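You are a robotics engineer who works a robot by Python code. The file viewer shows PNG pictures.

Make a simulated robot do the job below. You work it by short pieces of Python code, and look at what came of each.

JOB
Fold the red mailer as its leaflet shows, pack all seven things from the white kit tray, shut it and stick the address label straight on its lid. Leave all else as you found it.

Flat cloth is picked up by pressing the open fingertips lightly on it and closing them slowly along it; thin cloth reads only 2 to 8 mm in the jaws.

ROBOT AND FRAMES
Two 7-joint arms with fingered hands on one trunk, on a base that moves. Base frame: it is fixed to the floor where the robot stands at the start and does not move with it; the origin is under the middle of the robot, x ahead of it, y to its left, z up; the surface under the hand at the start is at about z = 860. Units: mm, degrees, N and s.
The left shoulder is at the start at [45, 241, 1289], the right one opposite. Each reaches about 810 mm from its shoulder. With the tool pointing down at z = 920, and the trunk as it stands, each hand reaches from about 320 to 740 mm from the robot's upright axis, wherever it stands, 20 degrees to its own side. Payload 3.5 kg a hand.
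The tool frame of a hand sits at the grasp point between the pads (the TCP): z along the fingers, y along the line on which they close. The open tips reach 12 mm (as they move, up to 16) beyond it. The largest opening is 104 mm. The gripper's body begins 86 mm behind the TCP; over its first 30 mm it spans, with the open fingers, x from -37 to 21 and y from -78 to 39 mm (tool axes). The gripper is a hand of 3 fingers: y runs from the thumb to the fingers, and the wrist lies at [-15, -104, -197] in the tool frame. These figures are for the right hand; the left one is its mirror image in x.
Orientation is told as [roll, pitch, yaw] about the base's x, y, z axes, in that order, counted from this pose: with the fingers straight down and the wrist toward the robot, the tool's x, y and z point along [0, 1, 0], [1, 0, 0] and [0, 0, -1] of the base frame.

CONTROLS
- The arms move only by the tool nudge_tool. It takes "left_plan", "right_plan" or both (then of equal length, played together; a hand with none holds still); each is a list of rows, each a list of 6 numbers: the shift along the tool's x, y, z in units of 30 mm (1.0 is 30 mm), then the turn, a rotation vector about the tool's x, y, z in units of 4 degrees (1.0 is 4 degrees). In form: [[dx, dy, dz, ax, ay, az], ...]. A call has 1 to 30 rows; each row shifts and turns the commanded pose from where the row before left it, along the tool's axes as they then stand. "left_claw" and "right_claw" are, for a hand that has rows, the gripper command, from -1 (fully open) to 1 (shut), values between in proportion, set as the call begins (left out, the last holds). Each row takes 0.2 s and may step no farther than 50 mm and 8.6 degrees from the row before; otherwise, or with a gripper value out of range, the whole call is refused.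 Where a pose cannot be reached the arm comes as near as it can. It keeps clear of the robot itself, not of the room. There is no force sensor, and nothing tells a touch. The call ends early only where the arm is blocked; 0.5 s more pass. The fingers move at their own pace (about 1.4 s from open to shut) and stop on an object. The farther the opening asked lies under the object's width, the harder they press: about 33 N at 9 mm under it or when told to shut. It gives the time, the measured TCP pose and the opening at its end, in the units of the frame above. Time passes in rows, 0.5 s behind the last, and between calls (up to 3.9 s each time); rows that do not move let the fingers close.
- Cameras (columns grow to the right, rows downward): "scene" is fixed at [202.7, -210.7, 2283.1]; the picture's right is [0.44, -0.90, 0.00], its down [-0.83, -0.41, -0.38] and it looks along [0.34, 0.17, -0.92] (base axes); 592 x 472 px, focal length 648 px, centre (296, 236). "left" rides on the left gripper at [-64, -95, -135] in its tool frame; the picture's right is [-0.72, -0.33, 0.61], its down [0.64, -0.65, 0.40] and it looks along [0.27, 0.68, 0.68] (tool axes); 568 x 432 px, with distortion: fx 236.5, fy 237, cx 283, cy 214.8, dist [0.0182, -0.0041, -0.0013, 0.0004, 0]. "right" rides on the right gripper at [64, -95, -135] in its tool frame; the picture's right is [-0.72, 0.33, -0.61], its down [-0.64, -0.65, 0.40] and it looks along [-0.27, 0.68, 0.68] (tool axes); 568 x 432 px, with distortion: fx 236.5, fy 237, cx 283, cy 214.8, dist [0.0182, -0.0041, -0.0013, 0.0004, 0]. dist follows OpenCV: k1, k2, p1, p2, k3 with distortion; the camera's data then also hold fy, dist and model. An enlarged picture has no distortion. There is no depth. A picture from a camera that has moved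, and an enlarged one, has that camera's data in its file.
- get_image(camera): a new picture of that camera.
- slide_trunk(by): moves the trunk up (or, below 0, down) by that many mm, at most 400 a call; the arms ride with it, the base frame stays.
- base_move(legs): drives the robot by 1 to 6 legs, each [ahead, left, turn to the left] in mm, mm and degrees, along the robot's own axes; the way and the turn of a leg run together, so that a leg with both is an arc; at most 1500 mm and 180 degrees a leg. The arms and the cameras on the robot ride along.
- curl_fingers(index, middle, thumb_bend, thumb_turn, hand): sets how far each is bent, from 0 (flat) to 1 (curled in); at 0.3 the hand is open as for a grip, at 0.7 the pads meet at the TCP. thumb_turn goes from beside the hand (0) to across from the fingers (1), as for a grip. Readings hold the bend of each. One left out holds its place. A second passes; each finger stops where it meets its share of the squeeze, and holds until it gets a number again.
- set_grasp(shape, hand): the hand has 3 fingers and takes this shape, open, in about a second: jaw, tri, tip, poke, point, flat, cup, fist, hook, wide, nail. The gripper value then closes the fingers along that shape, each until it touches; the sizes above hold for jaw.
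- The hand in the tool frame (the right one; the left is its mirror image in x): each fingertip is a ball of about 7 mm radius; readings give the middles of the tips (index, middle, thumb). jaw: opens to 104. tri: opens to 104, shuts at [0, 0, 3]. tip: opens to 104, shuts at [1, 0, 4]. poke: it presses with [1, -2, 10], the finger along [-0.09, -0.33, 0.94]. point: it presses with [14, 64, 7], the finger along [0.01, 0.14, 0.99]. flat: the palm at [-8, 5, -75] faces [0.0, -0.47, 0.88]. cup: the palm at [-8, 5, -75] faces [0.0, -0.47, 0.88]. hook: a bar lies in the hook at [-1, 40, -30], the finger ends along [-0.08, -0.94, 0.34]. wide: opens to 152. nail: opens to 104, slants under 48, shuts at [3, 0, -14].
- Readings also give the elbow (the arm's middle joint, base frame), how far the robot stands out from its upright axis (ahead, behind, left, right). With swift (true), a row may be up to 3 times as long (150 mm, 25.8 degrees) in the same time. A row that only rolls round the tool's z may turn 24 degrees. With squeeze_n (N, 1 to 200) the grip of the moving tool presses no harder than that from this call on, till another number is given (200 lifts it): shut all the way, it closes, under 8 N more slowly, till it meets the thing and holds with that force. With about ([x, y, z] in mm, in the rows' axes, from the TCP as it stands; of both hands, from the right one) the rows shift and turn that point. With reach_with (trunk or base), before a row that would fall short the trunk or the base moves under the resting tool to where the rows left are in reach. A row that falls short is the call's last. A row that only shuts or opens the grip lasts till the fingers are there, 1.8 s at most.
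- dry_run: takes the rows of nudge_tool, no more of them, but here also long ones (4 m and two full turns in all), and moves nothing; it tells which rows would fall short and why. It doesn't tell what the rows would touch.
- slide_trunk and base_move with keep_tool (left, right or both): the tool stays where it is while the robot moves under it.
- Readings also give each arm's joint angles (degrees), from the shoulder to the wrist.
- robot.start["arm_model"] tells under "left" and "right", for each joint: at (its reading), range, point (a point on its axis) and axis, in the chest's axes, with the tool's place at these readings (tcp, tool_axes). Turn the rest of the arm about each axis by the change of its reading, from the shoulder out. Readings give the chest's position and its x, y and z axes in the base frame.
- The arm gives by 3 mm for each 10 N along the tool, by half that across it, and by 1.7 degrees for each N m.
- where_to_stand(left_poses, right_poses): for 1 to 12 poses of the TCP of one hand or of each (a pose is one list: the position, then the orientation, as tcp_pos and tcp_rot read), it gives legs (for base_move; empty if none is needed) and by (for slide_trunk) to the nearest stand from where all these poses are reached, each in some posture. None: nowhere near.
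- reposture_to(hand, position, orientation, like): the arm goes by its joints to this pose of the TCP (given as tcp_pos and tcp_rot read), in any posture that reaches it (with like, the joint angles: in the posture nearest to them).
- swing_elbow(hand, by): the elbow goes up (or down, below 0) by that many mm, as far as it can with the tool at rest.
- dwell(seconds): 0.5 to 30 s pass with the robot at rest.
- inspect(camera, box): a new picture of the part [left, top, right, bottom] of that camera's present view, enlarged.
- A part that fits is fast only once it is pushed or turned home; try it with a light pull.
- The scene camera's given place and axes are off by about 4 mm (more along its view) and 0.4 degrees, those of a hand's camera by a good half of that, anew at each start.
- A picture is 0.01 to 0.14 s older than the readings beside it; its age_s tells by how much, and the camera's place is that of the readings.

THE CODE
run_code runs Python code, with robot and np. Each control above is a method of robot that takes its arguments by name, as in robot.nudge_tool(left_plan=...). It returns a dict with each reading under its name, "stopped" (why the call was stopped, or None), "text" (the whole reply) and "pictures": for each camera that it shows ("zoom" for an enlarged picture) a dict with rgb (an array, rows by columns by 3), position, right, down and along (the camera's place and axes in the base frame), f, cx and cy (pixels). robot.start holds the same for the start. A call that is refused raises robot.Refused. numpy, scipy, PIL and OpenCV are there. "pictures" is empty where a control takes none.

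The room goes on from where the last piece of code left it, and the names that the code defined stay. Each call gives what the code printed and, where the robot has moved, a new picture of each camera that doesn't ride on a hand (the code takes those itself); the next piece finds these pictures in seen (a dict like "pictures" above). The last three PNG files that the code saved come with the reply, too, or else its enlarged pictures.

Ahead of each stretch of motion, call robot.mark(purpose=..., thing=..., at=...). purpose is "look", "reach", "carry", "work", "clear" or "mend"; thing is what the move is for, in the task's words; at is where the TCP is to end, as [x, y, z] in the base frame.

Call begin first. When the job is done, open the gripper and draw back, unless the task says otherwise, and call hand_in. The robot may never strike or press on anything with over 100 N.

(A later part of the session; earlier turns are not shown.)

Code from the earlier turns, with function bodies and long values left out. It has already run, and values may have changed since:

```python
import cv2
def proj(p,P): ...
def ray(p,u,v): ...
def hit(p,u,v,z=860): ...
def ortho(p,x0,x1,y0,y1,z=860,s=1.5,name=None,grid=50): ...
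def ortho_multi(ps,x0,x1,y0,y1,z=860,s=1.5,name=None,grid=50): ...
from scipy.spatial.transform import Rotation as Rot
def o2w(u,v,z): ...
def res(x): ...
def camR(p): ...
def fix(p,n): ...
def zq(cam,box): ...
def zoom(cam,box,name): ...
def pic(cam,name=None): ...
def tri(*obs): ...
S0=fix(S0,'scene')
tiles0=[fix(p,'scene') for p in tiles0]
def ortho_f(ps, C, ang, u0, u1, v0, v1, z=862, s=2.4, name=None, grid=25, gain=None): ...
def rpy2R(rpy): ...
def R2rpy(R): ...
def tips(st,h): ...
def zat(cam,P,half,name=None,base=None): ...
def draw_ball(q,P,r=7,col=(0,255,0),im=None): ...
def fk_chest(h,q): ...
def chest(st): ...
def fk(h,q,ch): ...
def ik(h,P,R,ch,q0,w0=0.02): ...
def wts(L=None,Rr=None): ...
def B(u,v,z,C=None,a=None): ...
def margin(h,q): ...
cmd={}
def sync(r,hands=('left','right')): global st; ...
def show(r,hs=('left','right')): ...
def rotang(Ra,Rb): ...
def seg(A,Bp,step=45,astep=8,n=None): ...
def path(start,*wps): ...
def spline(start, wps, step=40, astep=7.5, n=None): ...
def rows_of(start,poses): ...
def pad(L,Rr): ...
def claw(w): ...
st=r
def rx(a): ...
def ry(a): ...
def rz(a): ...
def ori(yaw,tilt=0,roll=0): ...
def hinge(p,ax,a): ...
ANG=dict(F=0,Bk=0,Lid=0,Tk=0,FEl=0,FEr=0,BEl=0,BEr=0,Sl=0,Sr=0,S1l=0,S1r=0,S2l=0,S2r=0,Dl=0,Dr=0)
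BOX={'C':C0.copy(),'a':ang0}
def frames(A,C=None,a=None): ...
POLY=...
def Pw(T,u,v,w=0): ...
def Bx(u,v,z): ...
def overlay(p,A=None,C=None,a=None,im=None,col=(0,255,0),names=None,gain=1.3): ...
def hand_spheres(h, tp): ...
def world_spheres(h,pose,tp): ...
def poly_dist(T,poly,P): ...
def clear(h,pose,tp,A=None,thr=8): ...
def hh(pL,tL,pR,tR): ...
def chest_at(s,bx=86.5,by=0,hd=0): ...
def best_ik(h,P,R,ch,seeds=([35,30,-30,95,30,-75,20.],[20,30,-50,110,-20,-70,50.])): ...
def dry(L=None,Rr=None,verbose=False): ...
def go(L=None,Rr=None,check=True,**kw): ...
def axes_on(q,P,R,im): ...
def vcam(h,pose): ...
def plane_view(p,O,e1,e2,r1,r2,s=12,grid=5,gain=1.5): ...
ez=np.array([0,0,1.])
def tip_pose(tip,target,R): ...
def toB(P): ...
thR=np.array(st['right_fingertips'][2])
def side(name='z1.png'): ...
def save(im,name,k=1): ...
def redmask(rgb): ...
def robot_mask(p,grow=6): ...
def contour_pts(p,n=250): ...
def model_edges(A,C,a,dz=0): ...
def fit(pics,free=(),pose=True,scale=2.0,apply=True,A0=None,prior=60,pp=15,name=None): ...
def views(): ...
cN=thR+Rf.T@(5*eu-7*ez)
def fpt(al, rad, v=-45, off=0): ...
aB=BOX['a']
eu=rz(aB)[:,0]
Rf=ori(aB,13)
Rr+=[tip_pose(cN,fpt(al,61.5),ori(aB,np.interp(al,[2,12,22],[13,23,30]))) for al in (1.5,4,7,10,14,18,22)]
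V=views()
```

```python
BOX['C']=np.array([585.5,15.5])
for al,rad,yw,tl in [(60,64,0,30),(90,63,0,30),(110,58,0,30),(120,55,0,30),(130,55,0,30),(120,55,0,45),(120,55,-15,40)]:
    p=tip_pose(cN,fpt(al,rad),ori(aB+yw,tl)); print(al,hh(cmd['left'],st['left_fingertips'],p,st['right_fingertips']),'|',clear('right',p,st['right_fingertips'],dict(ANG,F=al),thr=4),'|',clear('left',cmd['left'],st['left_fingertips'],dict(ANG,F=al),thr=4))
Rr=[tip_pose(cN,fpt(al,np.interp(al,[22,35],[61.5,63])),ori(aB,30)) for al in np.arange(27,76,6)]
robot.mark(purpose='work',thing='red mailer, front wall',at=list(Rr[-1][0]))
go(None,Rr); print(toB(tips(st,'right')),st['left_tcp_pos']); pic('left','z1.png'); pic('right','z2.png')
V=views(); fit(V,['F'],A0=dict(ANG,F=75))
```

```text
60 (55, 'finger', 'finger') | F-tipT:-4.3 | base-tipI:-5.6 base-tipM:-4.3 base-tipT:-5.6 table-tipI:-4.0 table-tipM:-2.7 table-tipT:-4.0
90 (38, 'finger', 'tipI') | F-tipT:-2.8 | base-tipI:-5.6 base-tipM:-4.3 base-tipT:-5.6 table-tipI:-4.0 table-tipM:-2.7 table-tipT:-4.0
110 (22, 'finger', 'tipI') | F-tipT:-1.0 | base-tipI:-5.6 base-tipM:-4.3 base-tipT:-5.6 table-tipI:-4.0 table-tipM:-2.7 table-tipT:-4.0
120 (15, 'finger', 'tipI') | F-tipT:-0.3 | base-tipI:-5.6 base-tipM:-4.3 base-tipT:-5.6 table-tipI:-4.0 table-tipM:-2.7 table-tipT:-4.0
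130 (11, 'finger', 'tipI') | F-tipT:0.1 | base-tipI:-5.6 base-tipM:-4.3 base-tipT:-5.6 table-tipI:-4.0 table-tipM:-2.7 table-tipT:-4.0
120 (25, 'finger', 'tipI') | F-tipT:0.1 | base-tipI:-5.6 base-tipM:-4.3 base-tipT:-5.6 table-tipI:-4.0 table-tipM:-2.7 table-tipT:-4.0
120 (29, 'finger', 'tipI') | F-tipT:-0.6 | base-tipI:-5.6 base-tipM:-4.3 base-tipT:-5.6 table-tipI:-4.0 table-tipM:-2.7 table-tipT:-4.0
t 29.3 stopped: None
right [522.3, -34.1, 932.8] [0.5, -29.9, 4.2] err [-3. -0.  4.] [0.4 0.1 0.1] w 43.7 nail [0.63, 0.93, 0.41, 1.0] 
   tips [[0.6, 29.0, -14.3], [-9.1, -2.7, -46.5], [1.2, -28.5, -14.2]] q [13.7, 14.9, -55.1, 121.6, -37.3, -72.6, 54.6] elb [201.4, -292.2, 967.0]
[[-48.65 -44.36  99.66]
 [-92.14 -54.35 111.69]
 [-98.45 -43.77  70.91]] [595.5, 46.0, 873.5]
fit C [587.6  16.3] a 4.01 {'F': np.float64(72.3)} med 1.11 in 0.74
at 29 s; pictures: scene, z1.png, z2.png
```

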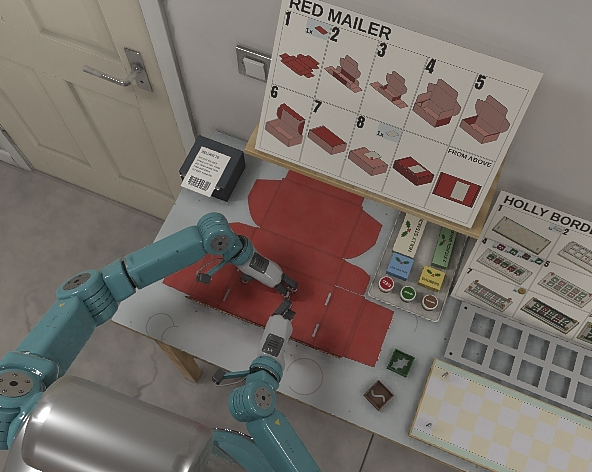

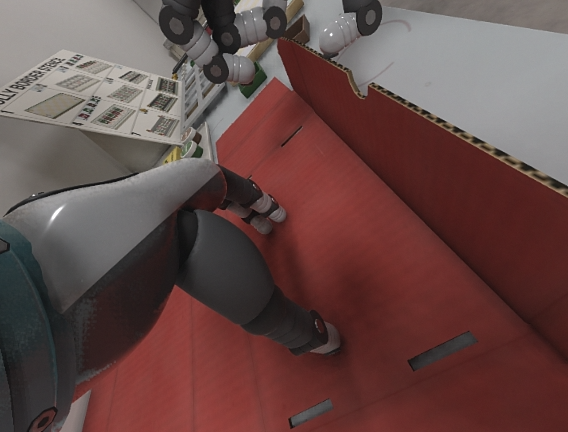

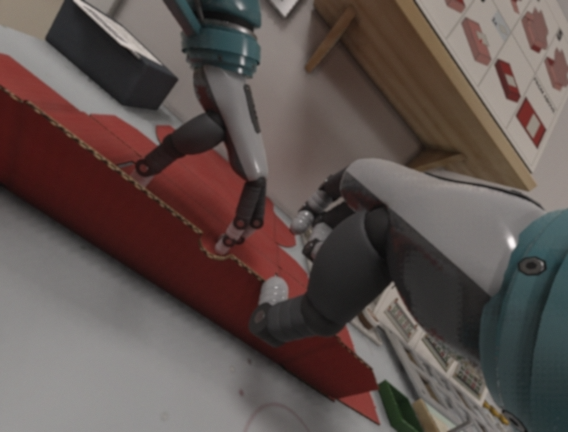

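```python
Rr=[tip_pose(cN,fpt(al,np.interp(al,[75,90,115],[64,62,54])),ori(aB,np.interp(al,[75,115],[30,36]))) for al in np.arange(83,116,8)]
robot.mark(purpose='work',thing='red mailer, front wall',at=list(Rr[-1][0]))
go(None,Rr); print(toB(tips(st,'right')),st['left_tcp_pos']); pic('left','z1.png')
V=views(); fit(V,['F'],A0=dict(ANG,F=113))
Rr=[tip_pose(cN,fpt(al,54),ori(aB,36)) for al in (102,88,74,60)]
go(None,Rr); pic('left','z2.png'); V=views(); fit(V,['F'],A0=dict(ANG,F=80)); save(overlay(V[2]),'z3.png',1.5)
```

```text
t 30.8 stopped: None
right [561.4, -30.3, 920.0] [0.2, -35.8, 4.5] err [-4.   0.   0.4] [0.1 0.2 0.3] w 45.4 nail [0.63, 0.93, 0.39, 1.0] 
   tips [[0.6, 29.0, -14.3], [-9.1, -2.7, -46.5], [1.8, -31.6, -14.0]] q [16.4, 14.6, -54.8, 111.8, -42.4, -63.3, 61.9] elb [218.0, -296.5, 971.9]
[[-14.23 -43.98  88.56]
 [-58.67 -54.17  96.11]
 [-63.22 -43.2   52.88]] [594.2, 46.6, 873.9]
fit C [587.7  16.6] a 4.05 {'F': np.float64(112.9)} med 0.86 in 0.76
t 32.3 stopped: None
right [515.1, -33.1, 919.6] [0.2, -35.9, 4.4] err [-0.7  0.5  2.2] [0.2 0.1 0.2] w 43.5 nail [0.63, 0.93, 0.41, 1.0] 
   tips [[0.6, 29.0, -14.3], [-9.1, -2.7, -46.5], [1.3, -29.5, -14.9]] q [10.1, 17.2, -57.8, 118.5, -48.4, -66.0, 63.2] elb [180.5, -304.5, 966.3]
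fit C [587.4  16.8] a 3.96 {'F': np.float64(63.3)} med 1.25 in 0.58
at 32 s; pictures: scene, z1.png, z2.png, z3.png
```

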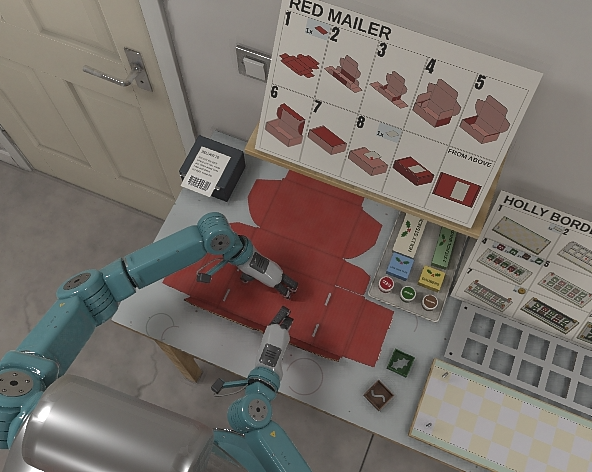

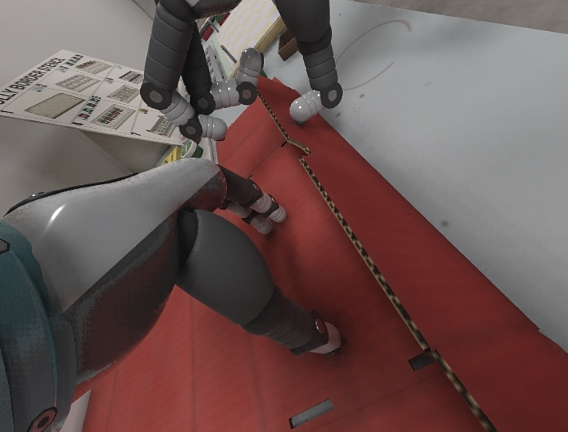

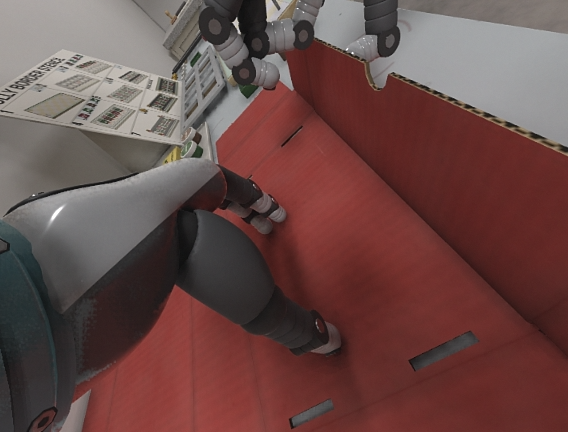

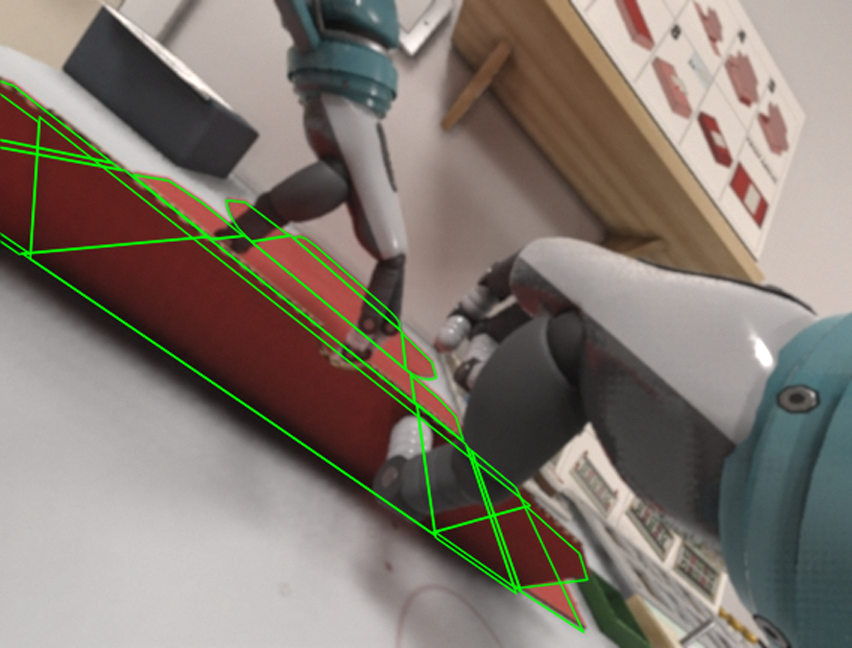

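```python
Rr=[tip_pose(cN,fpt(al,56),ori(aB,t)) for al,t in ((48,33),(36,30),(26,28))]
robot.mark(purpose='work',thing='red mailer, front wall',at=list(Rr[-1][0]))
go(None,Rr); pic('left','z2.png'); V=views()
for a0 in (35,55): fit(V,['F'],A0=dict(ANG,F=a0))
save(overlay(V[2]),'z3.png',1.5); save(overlay(V[1]),'z2.png',1.5)
```

```text
t 33.4 stopped: None
right [492.2, -34.6, 891.4] [0.3, -28.1, 4.4] err [-1.   0.1 -0.1] [ 0.3 -0.1  0.2] w 43.6 nail [0.63, 0.93, 0.4, 1.0] 
   tips [[0.6, 29.0, -14.3], [-9.1, -2.7, -46.5], [0.8, -30.6, -14.7]] q [8.1, 16.7, -57.3, 119.3, -42.4, -69.3, 59.7] elb [173.5, -302.0, 963.5]
fit C [589.3  17.4] a 3.77 {'F': np.float64(35.0)} med 1.31 in 0.56
fit C [585.4  16.4] a 4.2 {'F': np.float64(53.3)} med 1.51 in 0.58
at 34 s; pictures: scene, z3.png, z2.png
```

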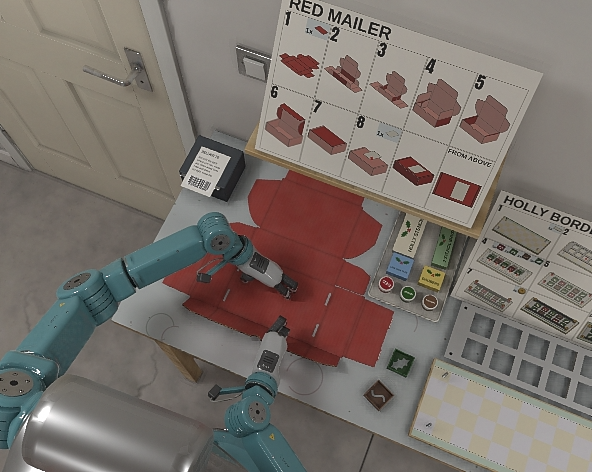

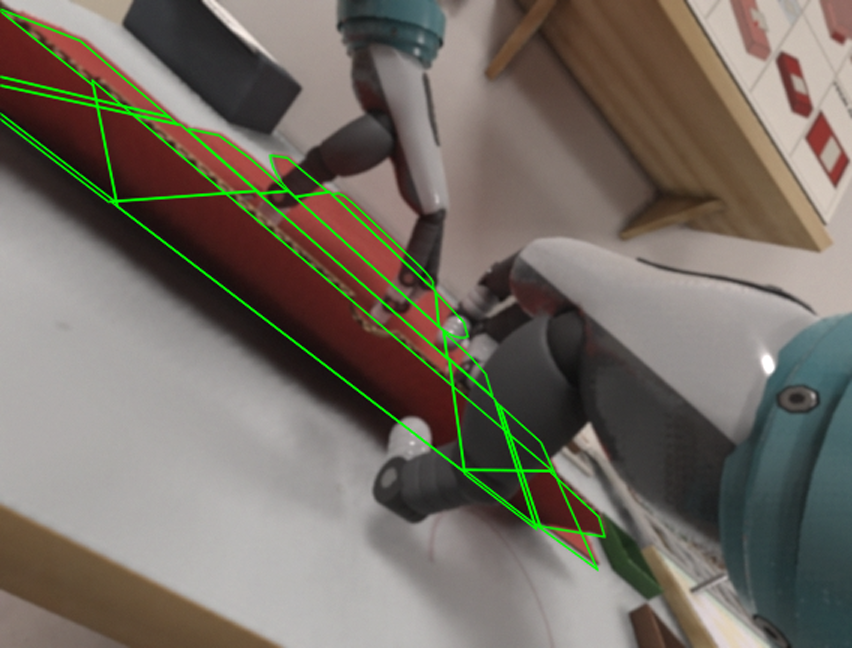

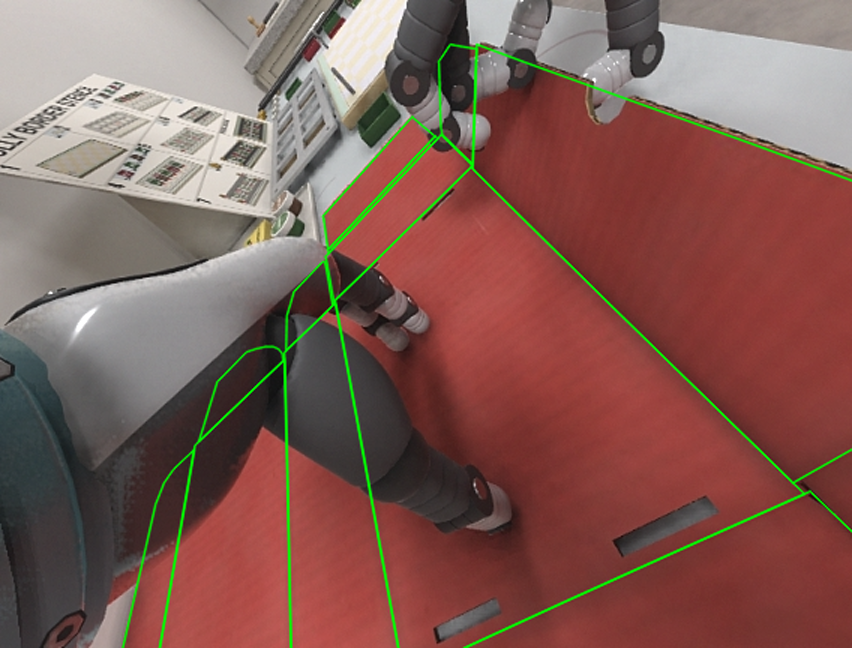

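```python
BOX['C']=np.array([586.5,16.5]); BOX['a']=4.1; aB=4.1
def fball(al,rad,v): return fpt(al,rad,v,off=9.3)   # thumb centre outside the wall
al_=[50,62,76,90,104,118,130,141,150]; v_=[-62,-76,-85,-85,-85,-85,-85,-85,-85]; t_=[30,30,30,28,26,23,20,18,16]
Rr=[tip_pose(thR,fball(al,54,v),ori(aB,t)) for al,v,t in zip(al_,v_,t_)]
for al,p in zip(al_,Rr): print(al,hh(cmd['left'],st['left_fingertips'],p,st['right_fingertips']),'|',clear('right',p,st['right_fingertips'],dict(ANG,F=max(al,52)),thr=4),'|',clear('left',cmd['left'],st['left_fingertips'],dict(ANG,F=al),thr=4).count('F'))
robot.mark(purpose='work',thing='red mailer, front wall',at=list(Rr[-1][0]))
go(None,Rr); print(toB(tips(st,'right'))); V=views(); fit(V,['F'],A0=dict(ANG,F=148)); save(overlay(V[1]),'z1.png',1.5)
Rr=[tip_pose(thR,fball(al,57,-85),ori(aB,t)) for al,t in ((132,19),(112,22),(92,24),(74,24),(60,24))]
go(None,Rr); V=views()
for a0 in (70,88): fit(V,['F'],A0=dict(ANG,F=a0))
save(overlay(V[2]),'z3.png',1.5); save(overlay(V[1]),'z2.png',1.5)
```

```text
50 (53, 'finger', 'finger') | F-tipT:3.9 | 0
62 (58, 'finger', 'finger') | F-tipT:1.9 | 0
76 (61, 'finger', 'finger') | F-tipT:1.8 | 0
90 (54, 'finger', 'tipI') | F-tipT:1.7 | 0
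104 (48, 'finger', 'tipI') | F-tipT:1.5 | 0
118 (42, 'finger', 'tipI') | F-tipT:1.4 | 0
130 (39, 'finger', 'tipI') | F-tipT:1.3 | 0
141 (38, 'finger', 'tipI') | F-tipT:1.2 | 0
150 (36, 'finger', 'tipI') | F-tipT:1.1 | 0
t 35.8 stopped: None
right [585.8, -67.8, 896.6] [0.3, -15.5, 4.0] err [-7.7  0.5  7.1] [ 0.3  0.5 -0. ] w 43.7 nail [0.63, 0.93, 0.4, 1.0] 
   tips [[0.6, 29.0, -14.3], [-9.1, -2.7, -46.5], [0.5, -30.1, -14.6]] q [25.7, 16.2, -47.4, 108.3, -11.3, -73.1, 48.7] elb [263.7, -303.5, 991.2]
[[ 17.4  -83.55  58.13]
 [-21.76 -93.35  80.64]
 [-39.63 -83.55  42.63]]
fit C [584.5  15.3] a 4.61 {'F': np.float64(129.5)} med 1.78 in 0.54
t 38.1 stopped: None
right [514.0, -74.8, 903.9] [0.2, -23.8, 4.1] err [-0.5  1.2  0. ] [0.2 0.2 0.1] w 43.4 nail [0.63, 0.93, 0.41, 1.0] 
   tips [[0.6, 29.0, -14.3], [-9.1, -2.7, -46.5], [1.0, -30.0, -14.8]] q [12.5, 22.4, -52.3, 123.9, -28.8, -72.6, 55.3] elb [198.7, -333.8, 975.8]
fit C [587.9  16.9] a 3.9 {'F': np.float64(67.6)} med 1.48 in 0.56
fit C [587.9  16.9] a 3.9 {'F': np.float64(67.6)} med 1.48 in 0.56
at 38 s; pictures: scene, z1.png, z3.png, z2.png
```

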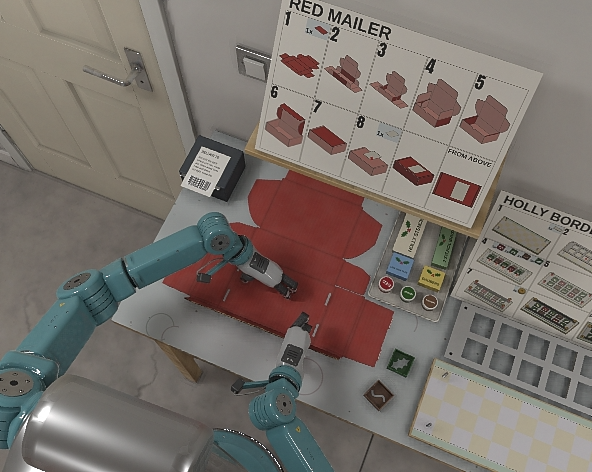

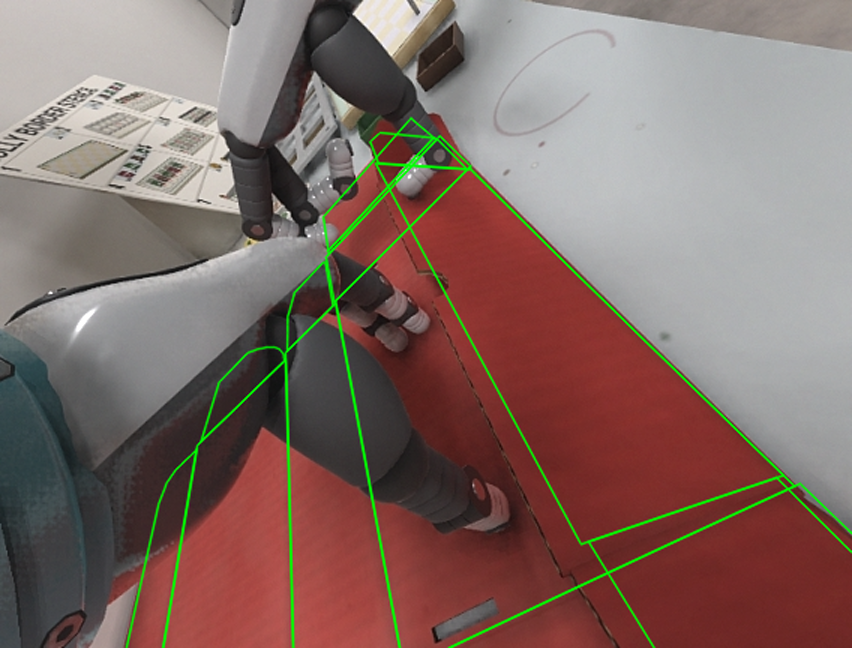

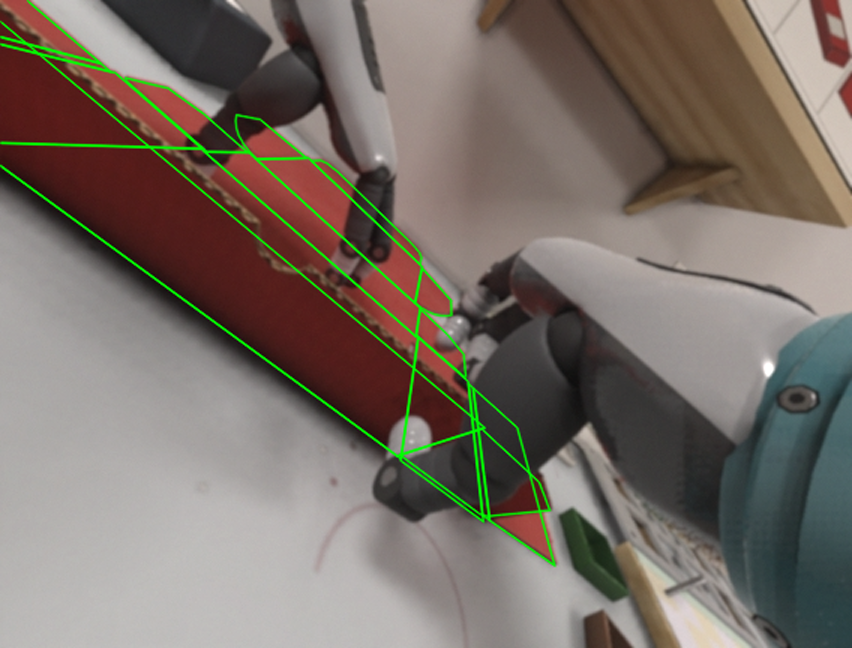

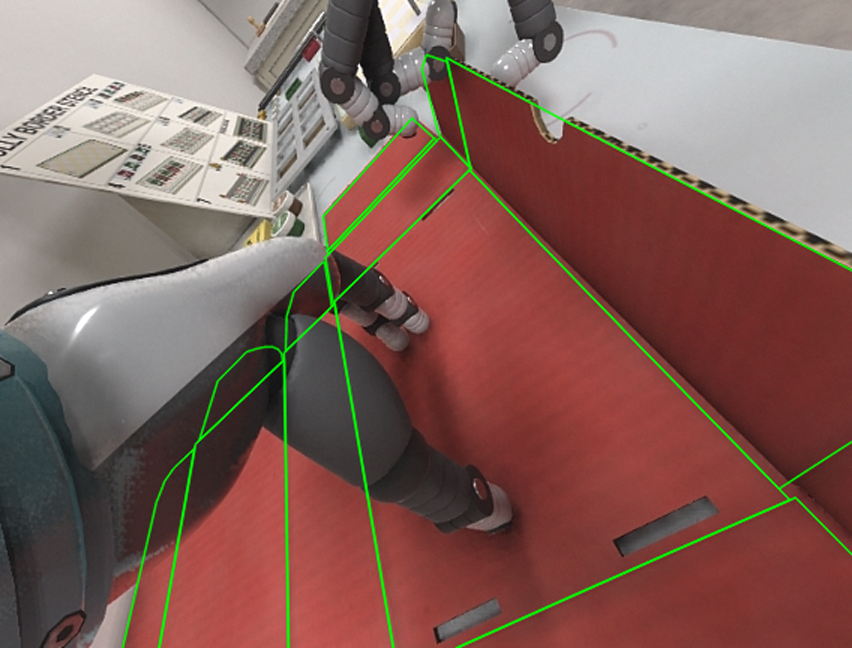

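```python
BOX['C']=np.array([587.,16.5]); BOX['a']=4.1
Rr=[tip_pose(thR,fball(al,56,-85),ori(aB,t)) for al,t in ((76,25),(94,25),(110,23),(124,21),(134,19))]
robot.mark(purpose='work',thing='red mailer, front wall',at=list(Rr[-1][0]))
go(None,Rr); print(toB(tips(st,'right'))[2]); pa=pic('left')
r=robot.dwell(seconds=6); st=r; show(r,['right']); pb=pic('left')
im=overlay(pb,dict(ANG,F=135),names=['F','FEl','base']); save(im,'z1.png',1.5)
Rr=[tip_pose(thR,fball(al,rad,-85),ori(aB,t)) for al,rad,t in ((120,58,22),(102,60,28),(84,62,34),(68,64,38),(56,66,40))]
go(None,Rr); V=views()
for a0 in (70,88): fit(V,['F'],A0=dict(ANG,F=a0))
save(overlay(V[1]),'z2.png',1.5)
```

```text
t 39.6 stopped: None
right [583.8, -69.0, 903.7] [0.3, -18.9, 4.2] err [-0.6  0.   0.7] [0.3 0.1 0.2] w 43.8 nail [0.63, 0.93, 0.4, 1.0] 
   tips [[0.6, 29.0, -14.3], [-9.1, -2.7, -46.5], [1.0, -30.0, -14.8]] q [24.0, 17.3, -48.0, 111.1, -15.0, -72.0, 50.2] elb [257.1, -308.9, 987.3]
[-42.48 -84.19  47.99]
t 45.6 stopped: None
right [584.1, -69.2, 904.2] [0.2, -18.9, 4.1] err [-0.3 -0.2  1.2] [0.2 0.1 0.1] w 43.7 nail [0.63, 0.93, 0.41, 1.0] 
   tips [[0.6, 29.0, -14.3], [-9.1, -2.7, -46.5], [1.0, -30.0, -14.8]] q [24.1, 17.3, -48.0, 111.1, -15.0, -72.1, 50.2] elb [257.1, -308.9, 987.3]
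t 47.1 stopped: None
right [506.4, -73.4, 917.1] [0.4, -40.1, 3.8] err [-0.9  1.1 -0.9] [ 0.3 -0.1 -0. ] w 43.9 nail [0.63, 0.93, 0.4, 1.0] 
   tips [[0.6, 29.0, -14.3], [-9.1, -2.7, -46.5], [1.0, -30.0, -14.8]] q [5.0, 24.2, -55.3, 121.8, -54.5, -61.0, 69.5] elb [157.3, -343.7, 975.9]
fit C [588.   16.8] a 3.88 {'F': np.float64(74.7)} med 1.17 in 0.69
fit C [588.   16.8] a 3.88 {'F': np.float64(74.7)} med 1.17 in 0.69
at 47 s; pictures: scene, z1.png, z2.png
```

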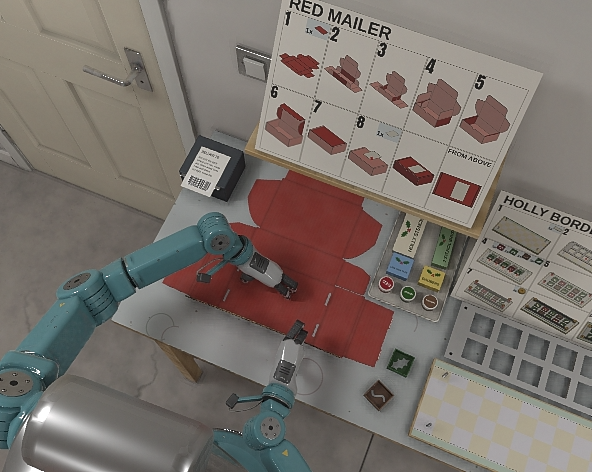

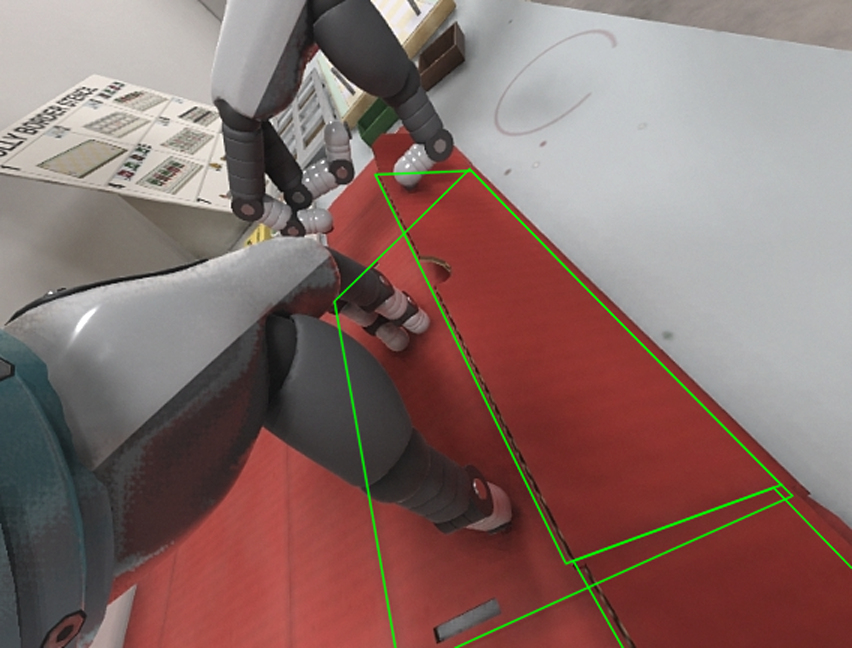

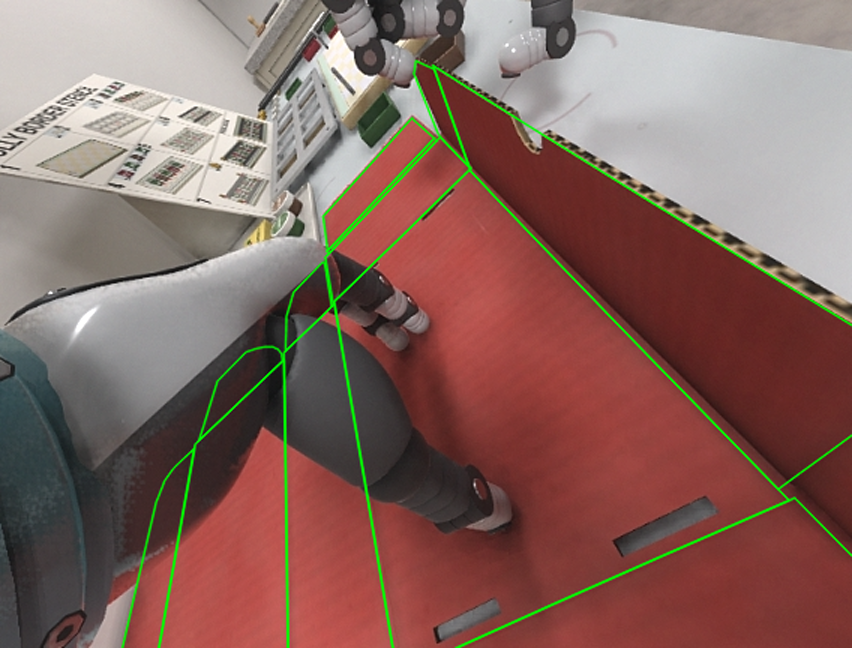

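```python
import time
BOX['C']=np.array([587.,16.5]); BOX['a']=4.1
Rr=[tip_pose(thR,fball(al,rad,-85),ori(aB,t)) for al,rad,t in ((76,60,35),(94,58,30),(110,56,25),(124,56,21),(136,56,19))]
robot.mark(purpose='work',thing='red mailer, front wall',at=list(Rr[-1][0]))
go(None,Rr); t0=time.time()
r=robot.dwell(seconds=20); st=r; show(r,['right']); print('wall time', time.time()-t0)
Rr=[tip_pose(thR,fball(al,rad,-85),ori(aB,t)) for al,rad,t in ((120,58,22),(102,60,28),(84,62,34),(68,64,38))]
go(None,Rr); V=views()
for a0 in (75,90): fit(V,['F'],A0=dict(ANG,F=a0))
save(overlay(V[1]),'z2.png',1.5)
```

```text
t 48.6 stopped: None
right [583.0, -66.9, 902.9] [0.2, -18.7, 4.2] err [-3.   2.   1.1] [0.2 0.3 0.2] w 43.4 nail [0.63, 0.93, 0.4, 1.0] 
   tips [[0.6, 29.0, -14.3], [-9.1, -2.7, -46.5], [-1.0, -29.9, -14.3]] q [23.8, 16.8, -47.7, 110.8, -15.0, -71.7, 49.6] elb [254.9, -305.4, 986.1]
t 68.6 stopped: None
right [584.6, -67.3, 903.2] [0.2, -18.8, 4.2] err [-1.4  1.6  1.4] [0.2 0.2 0.2] w 43.0 nail [0.63, 0.93, 0.41, 1.0] 
   tips [[0.6, 29.0, -14.3], [-9.1, -2.7, -46.5], [1.1, -29.4, -14.8]] q [23.8, 16.9, -47.6, 110.9, -15.0, -71.7, 49.6] elb [257.3, -306.8, 987.8]
wall time 41.10160708427429
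t 70.0 stopped: None
right [517.8, -72.2, 923.5] [0.2, -37.6, 4.1] err [-1.8  1.5  0.3] [0.1 0.4 0.1] w 43.9 nail [0.63, 0.93, 0.4, 1.0] 
   tips [[0.6, 29.0, -14.3], [-9.1, -2.7, -46.5], [1.1, -29.4, -14.8]] q [7.5, 23.3, -53.7, 122.5, -47.8, -62.3, 64.6] elb [170.9, -338.6, 972.7]
fit C [590.3  17.4] a 3.69 {'F': np.float64(74.2)} med 1.14 in 0.63
fit C [590.3  17.4] a 3.69 {'F': np.float64(74.2)} med 1.14 in 0.63
at 70 s; pictures: scene, z2.png
```

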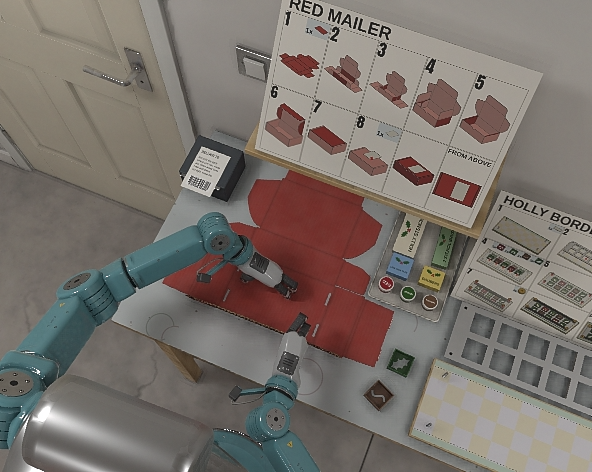

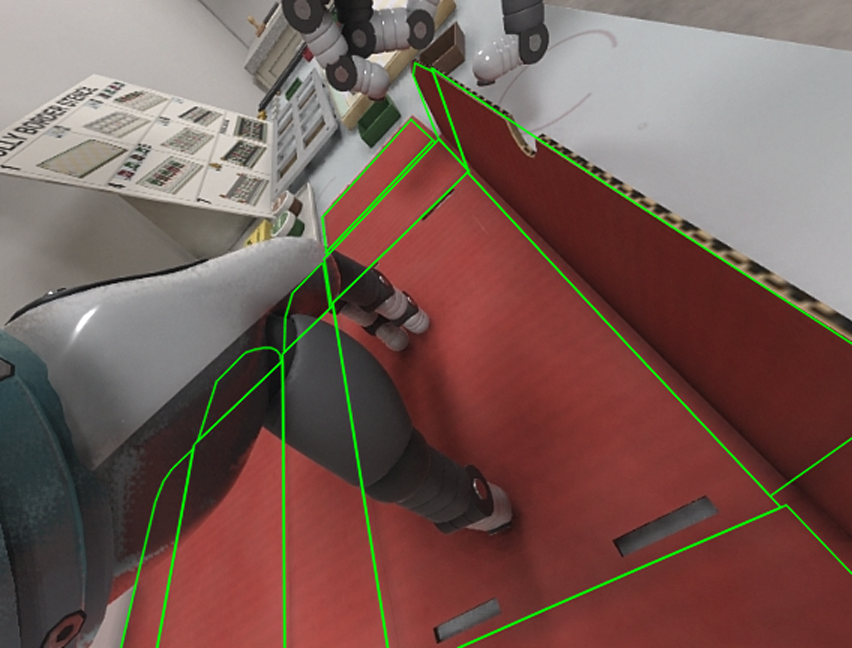

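```python
ANG['F']=75; BOX['C']=np.array([588.,16.8]); BOX['a']=3.95
sc=pic('scene')
print('shelf left corner',hit(sc,245,147,1219),'table left corner',hit(S0,113,320,860),'leg foot',hit(S0,197,381,0))
print('chest front',hit(sc,224,432,1330),hit(sc,205,402,1330),st['robot x, y, heading'])
print('green',[toB(hit(sc,u,v,880)).round() for u,v in ((397,347),(414,355),(406,373),(388,365))],'brown',[toB(hit(sc,u,v,880)).round() for u,v in ((381,376),(395,390),(381,405),(367,390))])
Cn=np.array([572.,44.]); an=3.6
NAIL={'right':[[0.6,29,-14.3],[-9.1,-2.7,-46.5],[0.6,-30,-14.9]],'left':[[-0.6,29,-14.3],[9.1,-2.7,-46.5],[-0.6,-30,-14.9]]}
thR=np.array(NAIL['right'][2]); cN=thR+ori(0,13).T@np.array([5,0,-7.])
def rotv(ax,a): ax=np.array(ax,float); return Rot.from_rotvec(ax/np.linalg.norm(ax)*np.radians(a)).as_matrix()
def flap_pose(al,pre,rel,C=None,a=None,A=None,off=0):
    # right nail on the curved edge of the right lid flap; pre = push along the edge's normal, rel = turn of the hand about the edge
    A=dict(ANG if A is None else A,Dr=al); T=frames(A,C,a)['Dr']; n=np.array([0.55,0.835,0]); e=np.array([0.835,-0.55,0])
    Rl=rotv(e,rel)@ori(np.degrees(np.arctan2(n[1],n[0])),13)
    P=Pw(T,*(np.array([181,-149.7,0.3-off])+n*pre)); return tip_pose(cN,P,T[:3,:3]@Rl)
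for al,rel in ((0,0),(22,39),(60,70),(90,100),(110,115)):
    p=flap_pose(al,4,rel,Cn,an); print(al,p[0].round(),R2rpy(p[1]).round(),'y',p[1][:,1].round(2),'z',p[1][:,2].round(2))
keys=[('right',*flap_pose(0,4,0,Cn,an)),('right',*flap_pose(90,4,100,Cn,an)),('left',B(205,10,10,Cn,an),ori(-40,0)),('left',B(175,20,10,Cn,an),ori(-50,0)),('left',B(-35,100,10,Cn,an),ori(-86,40)),
('right',B(-40,-105,50,Cn,an),rz(an)@ry(-50)@ori(90,20)),('right',B(74,-105,125,Cn,an),rz(an)@ry(-40)@ori(90,20)),('right',B(-110,-165,40,Cn,an),ori(94,40)),('right',B(110,-165,40,Cn,an),ori(94,40)),('right',B(0,-235,0,Cn,an),ori(94,13)),('right',B(0,-85,45,Cn,an),ori(94,0)),('left',B(0,235,0,Cn,an),ori(-86,13)),('left',B(0,85,45,Cn,an),ori(-86,0)),('left',B(-110,165,40,Cn,an),ori(-86,40))]
for s,bx in [(-30,86),(-30,150),(-30,190),(-80,150),(-120,120)]:
    ch=chest_at(s,bx); out=[]
    for h,P,R in keys:
        q,e=best_ik(h,np.array(P,float),R,ch); m=margin(h,q); out.append(f"{e:.0f}/{m.min():.0f}j{m.argmin()+1}")
    print(s,bx,' '.join(out))
```

```text
shelf left corner [ 728.43  145.69 1219.  ] table left corner [376.29 323.85 860.  ] leg foot [422.56 267.45   0.  ]
chest front [ 250.48  -81.59 1330.  ] [ 274.99  -37.17 1330.  ] [86.6, -2.2, -0.1]
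green [array([ -12., -291.,   20.]), array([ -15., -331.,   20.]), array([ -58., -327.,   20.]), array([ -57., -286.,   20.])] brown [array([ -85., -279.,   20.]), array([-102., -317.,   20.]), array([-143., -300.,   20.]), array([-124., -262.,   20.])]
0 [778. -67. 860.] [ -0. -13.  60.] y [0.48 0.85 0.22] z [ 0.11  0.2  -0.97]
22 [775. -64. 885.] [-14. -33.  70.] y [0.29 0.79 0.54] z [ 0.41  0.41 -0.82]
60 [767. -43. 903.] [-31. -24.  89.] y [0.01 0.91 0.41] z [ 0.53  0.34 -0.78]
90 [758. -22. 906.] [-36. -19. 107.] y [-0.27  0.91  0.33] z [ 0.48  0.42 -0.77]
110 [753.  -8. 900.] [-32. -12. 114.] y [-0.4   0.89  0.21] z [ 0.41  0.38 -0.83]
-30 86 31/9j4 19/9j4 17/9j4 2/10j4 0/30j6 0/36j4 0/49j2 0/34j6 46/9j4 0/29j6 0/30j6 0/30j6 0/30j6 0/53j4
-30 150 0/30j2 0/43j2 0/32j2 0/34j2 0/56j4 0/24j4 0/40j4 0/43j4 5/10j4 0/30j6 0/31j6 0/37j6 0/33j6 0/41j4
-30 190 0/34j2 0/35j3 0/35j2 0/38j2 0/48j4 0/17j4 0/30j4 0/36j4 0/22j6 0/33j6 0/32j6 0/32j6 0/30j4 0/35j4
-80 150 0/34j2 0/40j2 0/34j2 0/36j2 0/44j4 0/13j4 0/32j4 0/32j4 0/21j6 0/29j6 0/25j6 0/32j6 0/27j6 0/30j4
-120 120 0/33j2 0/33j2 0/33j2 0/35j2 0/25j6 0/11j4 0/35j4 0/24j6 0/21j6 0/24j6 0/24j6 0/28j6 0/24j6 0/28j4
at 70 s; pictures: none, as the robot has not moved
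```

```python
PL,RL=cmd['left']; PR,RR=cmd['right']
Rr=spline(cmd['right'],[(PR+[-2,0,35],RR),(Bx(-40,-105,125),ori(22,26)),(Bx(45,-110,85),ori(45,15))],step=36)
d=np.array([-16,27,0.]); L=[cmd['left']]*2+[(PL+d*f+[0,0,1.5],RL) for f in (0.1,0.35,0.65,0.9,1)]+[(PL+d+[0,0,14],RL),(PL+d+[8,0,42],rz(7)@RL),(PL+d+[18,-3,55],rz(15)@RL)]
print(len(Rr),len(L))
robot.mark(purpose='work',thing='red mailer, slide it clear of the tray',at=list(PL+d))
go(L,Rr)
robot.mark(purpose='reach',thing='red mailer, lid',at=list(cmd['right'][0]+[90,0,0]))
r=robot.base_move(legs=[[90,0,0]]); sync(r); show(r); print(r['robot x, y, heading'],r['chest position'])
BOX['C']=BOX['C']+d[:2]; V=views(); fit(V,['F']); save(overlay(V[0]),'z1.png',1.6); save(overlay(V[2]),'z2.png',1.6)
```

```text
8 10
t 72.5 stopped: None
left [596.5, 72.4, 922.6] [0.0, -0.8, -68.5] err [0.2 1.5 1.1] [-0.1 -0.  -0.2] w 90.2 jaw [0.35, 0.36, 0.35, 0.98] 
   tips [[-6.2, 52.6, 3.9], [11.1, 52.0, 4.6], [0.1, -52.9, 3.1]] q [49.9, 24.8, -48.0, 88.2, 64.6, -69.3, -26.8] elb [354.2, 346.4, 1073.6]
right [640.9, -88.9, 944.1] [0.3, -15.2, 45.0] err [ 0.4  0.9 -0.9] [0.3 0.1 0.1] w 43.9 nail [0.63, 0.93, 0.4, 1.0] 
   tips [[0.6, 29.0, -14.3], [-9.1, -2.7, -46.5], [1.1, -29.4, -14.8]] q [51.4, 36.3, -57.3, 96.0, 53.5, -43.9, 4.2] elb [342.0, -400.3, 1095.1]
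t 73.9 stopped: None
left [686.3, 72.4, 922.2] [0.3, -1.0, -68.5] err [0. 0. 0.] [0. 0. 0.] w 90.2 jaw [0.35, 0.36, 0.35, 0.98] 
   tips [[-6.2, 52.6, 3.9], [11.1, 52.0, 4.6], [0.1, -52.9, 3.1]] q [49.8, 24.8, -48.0, 88.5, 64.4, -69.1, -26.9] elb [442.8, 349.9, 1069.4]
right [732.1, -87.7, 943.5] [0.3, -15.2, 45.0] err [0. 0. 0.] [0. 0. 0.] w 43.9 nail [0.63, 0.93, 0.4, 1.0] 
   tips [[0.6, 29.0, -14.3], [-9.1, -2.7, -46.5], [1.1, -29.4, -14.8]] q [51.5, 36.1, -57.3, 95.8, 53.5, -43.9, 4.1] elb [431.7, -396.6, 1093.0]
[183.4, -0.6, 0.1] [212.6, -0.2, 1261.3]
fit C [585.8  17.6] a 4.11 {'F': np.float64(80.4)} med 0.91 in 0.8
at 74 s; pictures: scene, z1.png, z2.png
```

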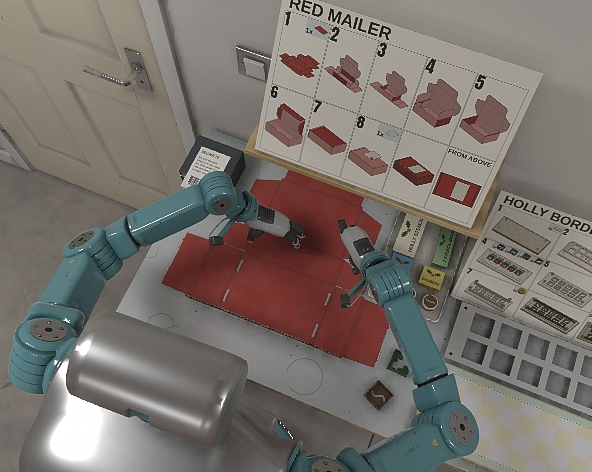

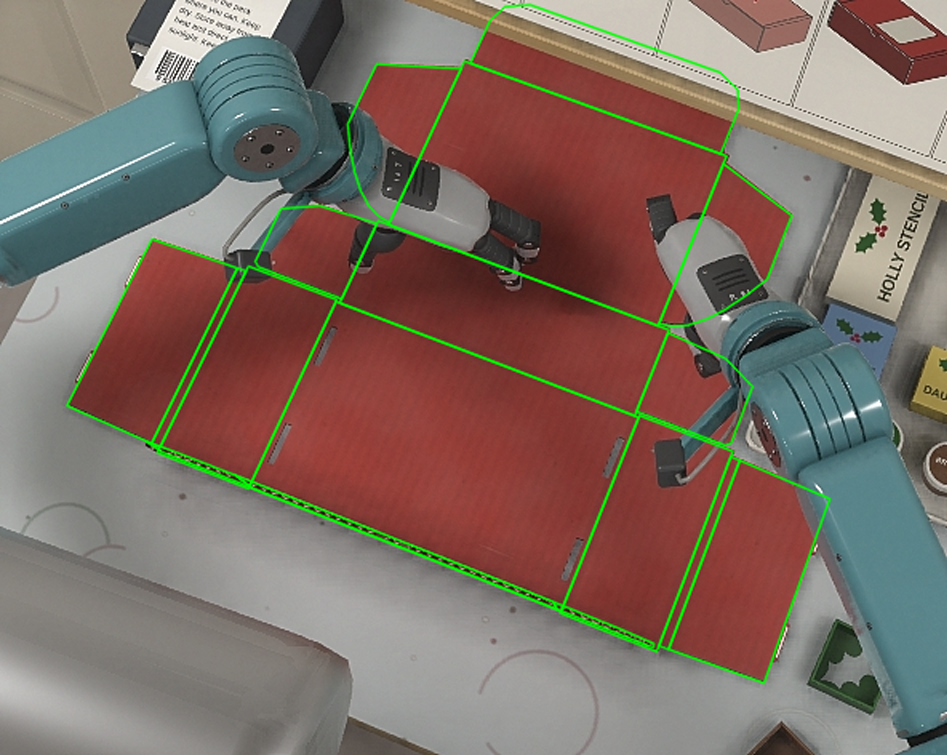

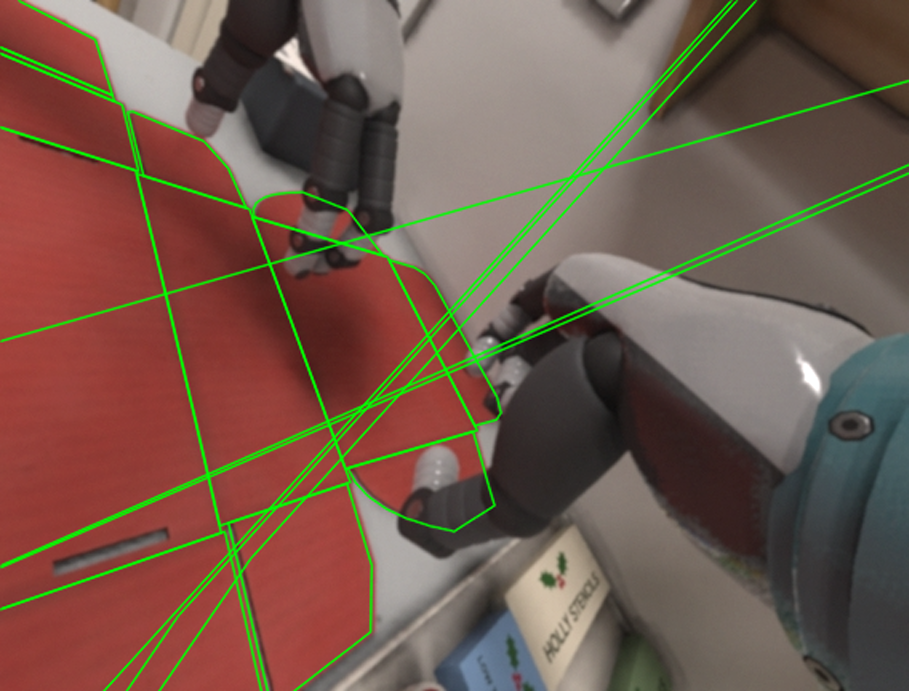

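```python
def overlay(p,A=None,C=None,a=None,im=None,col=(0,255,0),names=None,gain=1.3):
    A=ANG if A is None else A; T=frames(A,C,a); im=np.clip(p['rgb']*gain,0,255).astype(np.uint8) if im is None else im
    for n,poly in POLY.items():
        if names and n not in names: continue
        for i in range(len(poly)):
            A0,A1=np.array(poly[i]),np.array(poly[(i+1)%len(poly)])
            pts=np.array([Pw(T[n],*(A0+(A1-A0)*t),0.6) for t in np.linspace(0,1,9)]); d=pts-p['position']
            ok=(d@p['along'])/np.linalg.norm(d,axis=1)>0.45; uv=np.round(np.clip(proj(p,pts),-5000,5000)*8).astype(int)
            for j in range(8):
                if ok[j] and ok[j+1]: cv2.line(im,tuple(map(int,uv[j])),tuple(map(int,uv[j+1])),col,1,cv2.LINE_AA,3)
    return im
qs=[zq('right',[u,v,u+130,v+100]) for u in (180,280) for v in (250,330)]
im=ortho_f(qs,BOX['C'],BOX['a'],110,240,-230,-95,862,6,grid=10,gain=1.4)
pts=np.array([[(-95-v)*6,(240-u)*6] for u,v in POLY['Dr']],np.int32); cv2.polylines(im,[pts],True,(0,255,0),1)
save(im,'z1.png')
im=ortho_f(tiles0,BOX['C'],BOX['a'],110,240,-230,-95,868,6,grid=10,gain=1.4); save(im,'z2.png')
```

```text
at 74 s; pictures: z1.png, z2.png
```

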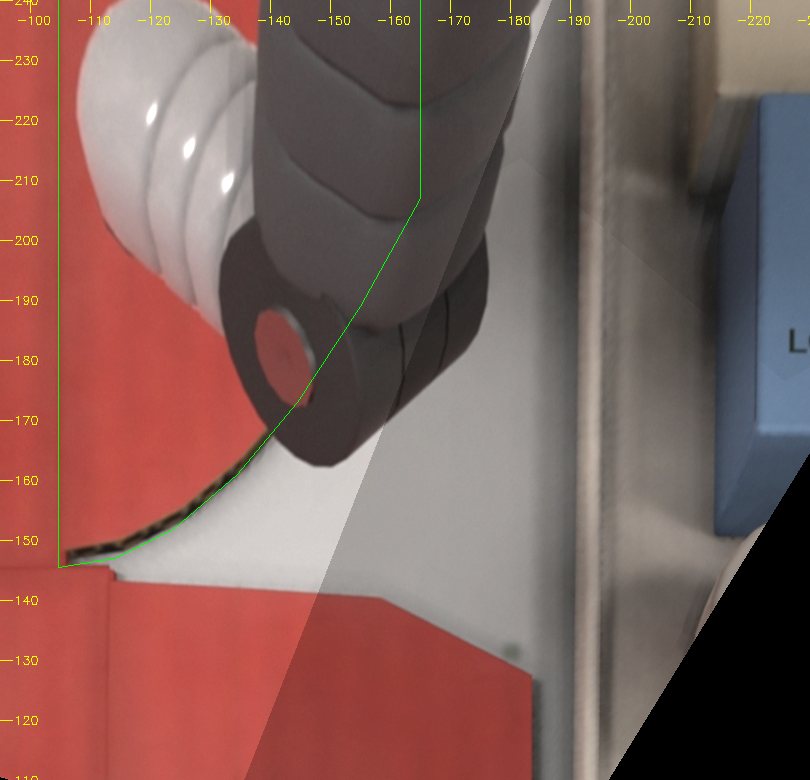

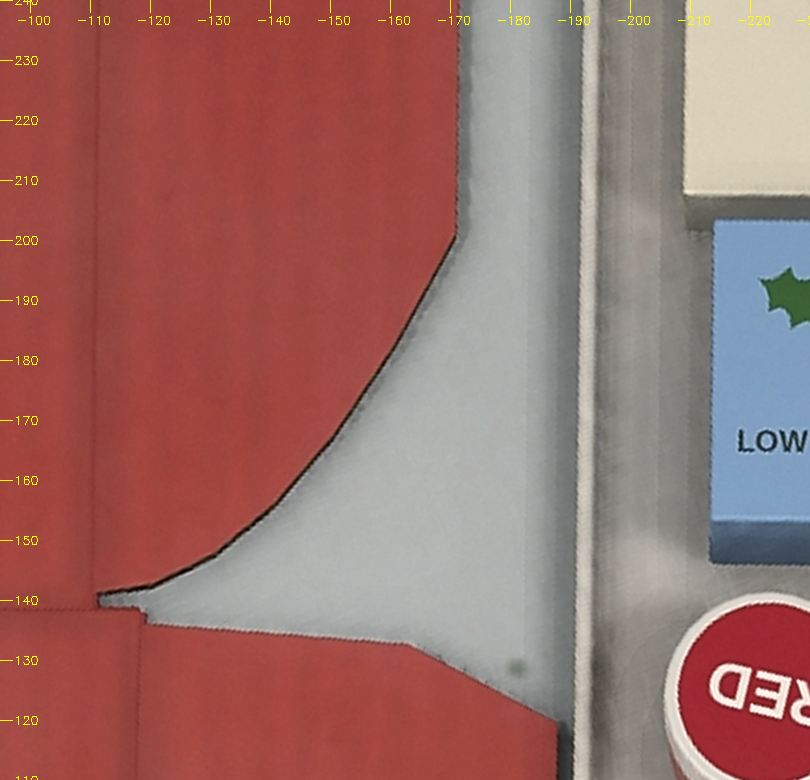

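```python
FP=np.array([175,-144.6]); FN=np.array([0.57,0.82,0]); FE=np.array([0.82,-0.57,0])
def flap_pose(al,pre,rel,C=None,a=None,A=None,off=0,inw=0):
    A=dict(ANG if A is None else A,Dr=al); T=frames(A,C,a)['Dr']
    Rl=rotv(FE,rel)@ori(np.degrees(np.arctan2(FN[1],FN[0])),13)
    P=Pw(T,*(np.array([FP[0],FP[1]+inw,0.3-off])+FN*pre)); return tip_pose(cN,P,T[:3,:3]@Rl)
aB=BOX['a']; RLh=ori(aB-45,0.7); PLh=Bx(203,12,7)
L=spline(cmd['left'],[(Bx(170,25,45),ori(aB-52,0.7)),(PLh+[0,0,14],RLh)],step=35); L+=path(L[-1],(PLh,RLh,5))
p0=flap_pose(0,-4.5,0,off=-4)
Rr=spline(cmd['right'],[(p0[0]+[-3,-3,30],p0[1]),p0],n=len(L)-2); Rr+=[flap_pose(0,-4,0,off=-1),flap_pose(0,-3,0,off=1.3)]
print(min(hh(a_,st['left_fingertips'],b_,NAIL['right']) for a_,b_ in zip(L,Rr)), hh(L[-1],st['left_fingertips'],flap_pose(100,0,105),NAIL['right']))
robot.mark(purpose='reach',thing='red mailer, lid flap',at=list(Rr[-1][0]))
go(L,Rr); print(toB(tips(st,'right'))[2],toB(tips(st,'left')))
zat('left',Bx(175,-145,3),45,'z1.png'); zat('right',Bx(175,-145,3),75,'z2.png');
```

```text
(33, 'finger', 'finger') (43, 'palm', 'finger')
t 75.7 stopped: None
left [787.6, 43.6, 873.0] [0.4, -1.1, -40.7] err [ 0.2 -0.5  6. ] [ 0.  -0.6  0.2] w 89.5 jaw [0.35, 0.36, 0.36, 0.98] 
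   tips [[-6.2, 52.6, 3.9], [10.9, 51.1, 3.4], [-0.7, -53.9, 3.0]] q [54.8, 8.4, -48.4, 58.5, 44.6, -54.5, -8.9] elb [473.3, 266.0, 1079.2]
right [782.8, -93.0, 860.4] [-0.1, -12.9, 59.4] err [-1.   0.3  1.4] [-0.1 -0.   0.1] w 43.4 nail [0.63, 0.93, 0.4, 1.0] 
   tips [[0.6, 29.0, -14.3], [-9.1, -2.7, -46.5], [1.1, -29.4, -14.8]] q [55.7, 21.3, -56.9, 55.1, 89.1, -43.1, -52.3] elb [468.8, -326.2, 1087.3]
[ 169.45 -150.04    8.26] [[236.16 -30.    10.07]
 [247.14 -16.8   10.66]
 [164.47  48.95   8.96]]
at 76 s; pictures: scene, z1.png, z2.png
```

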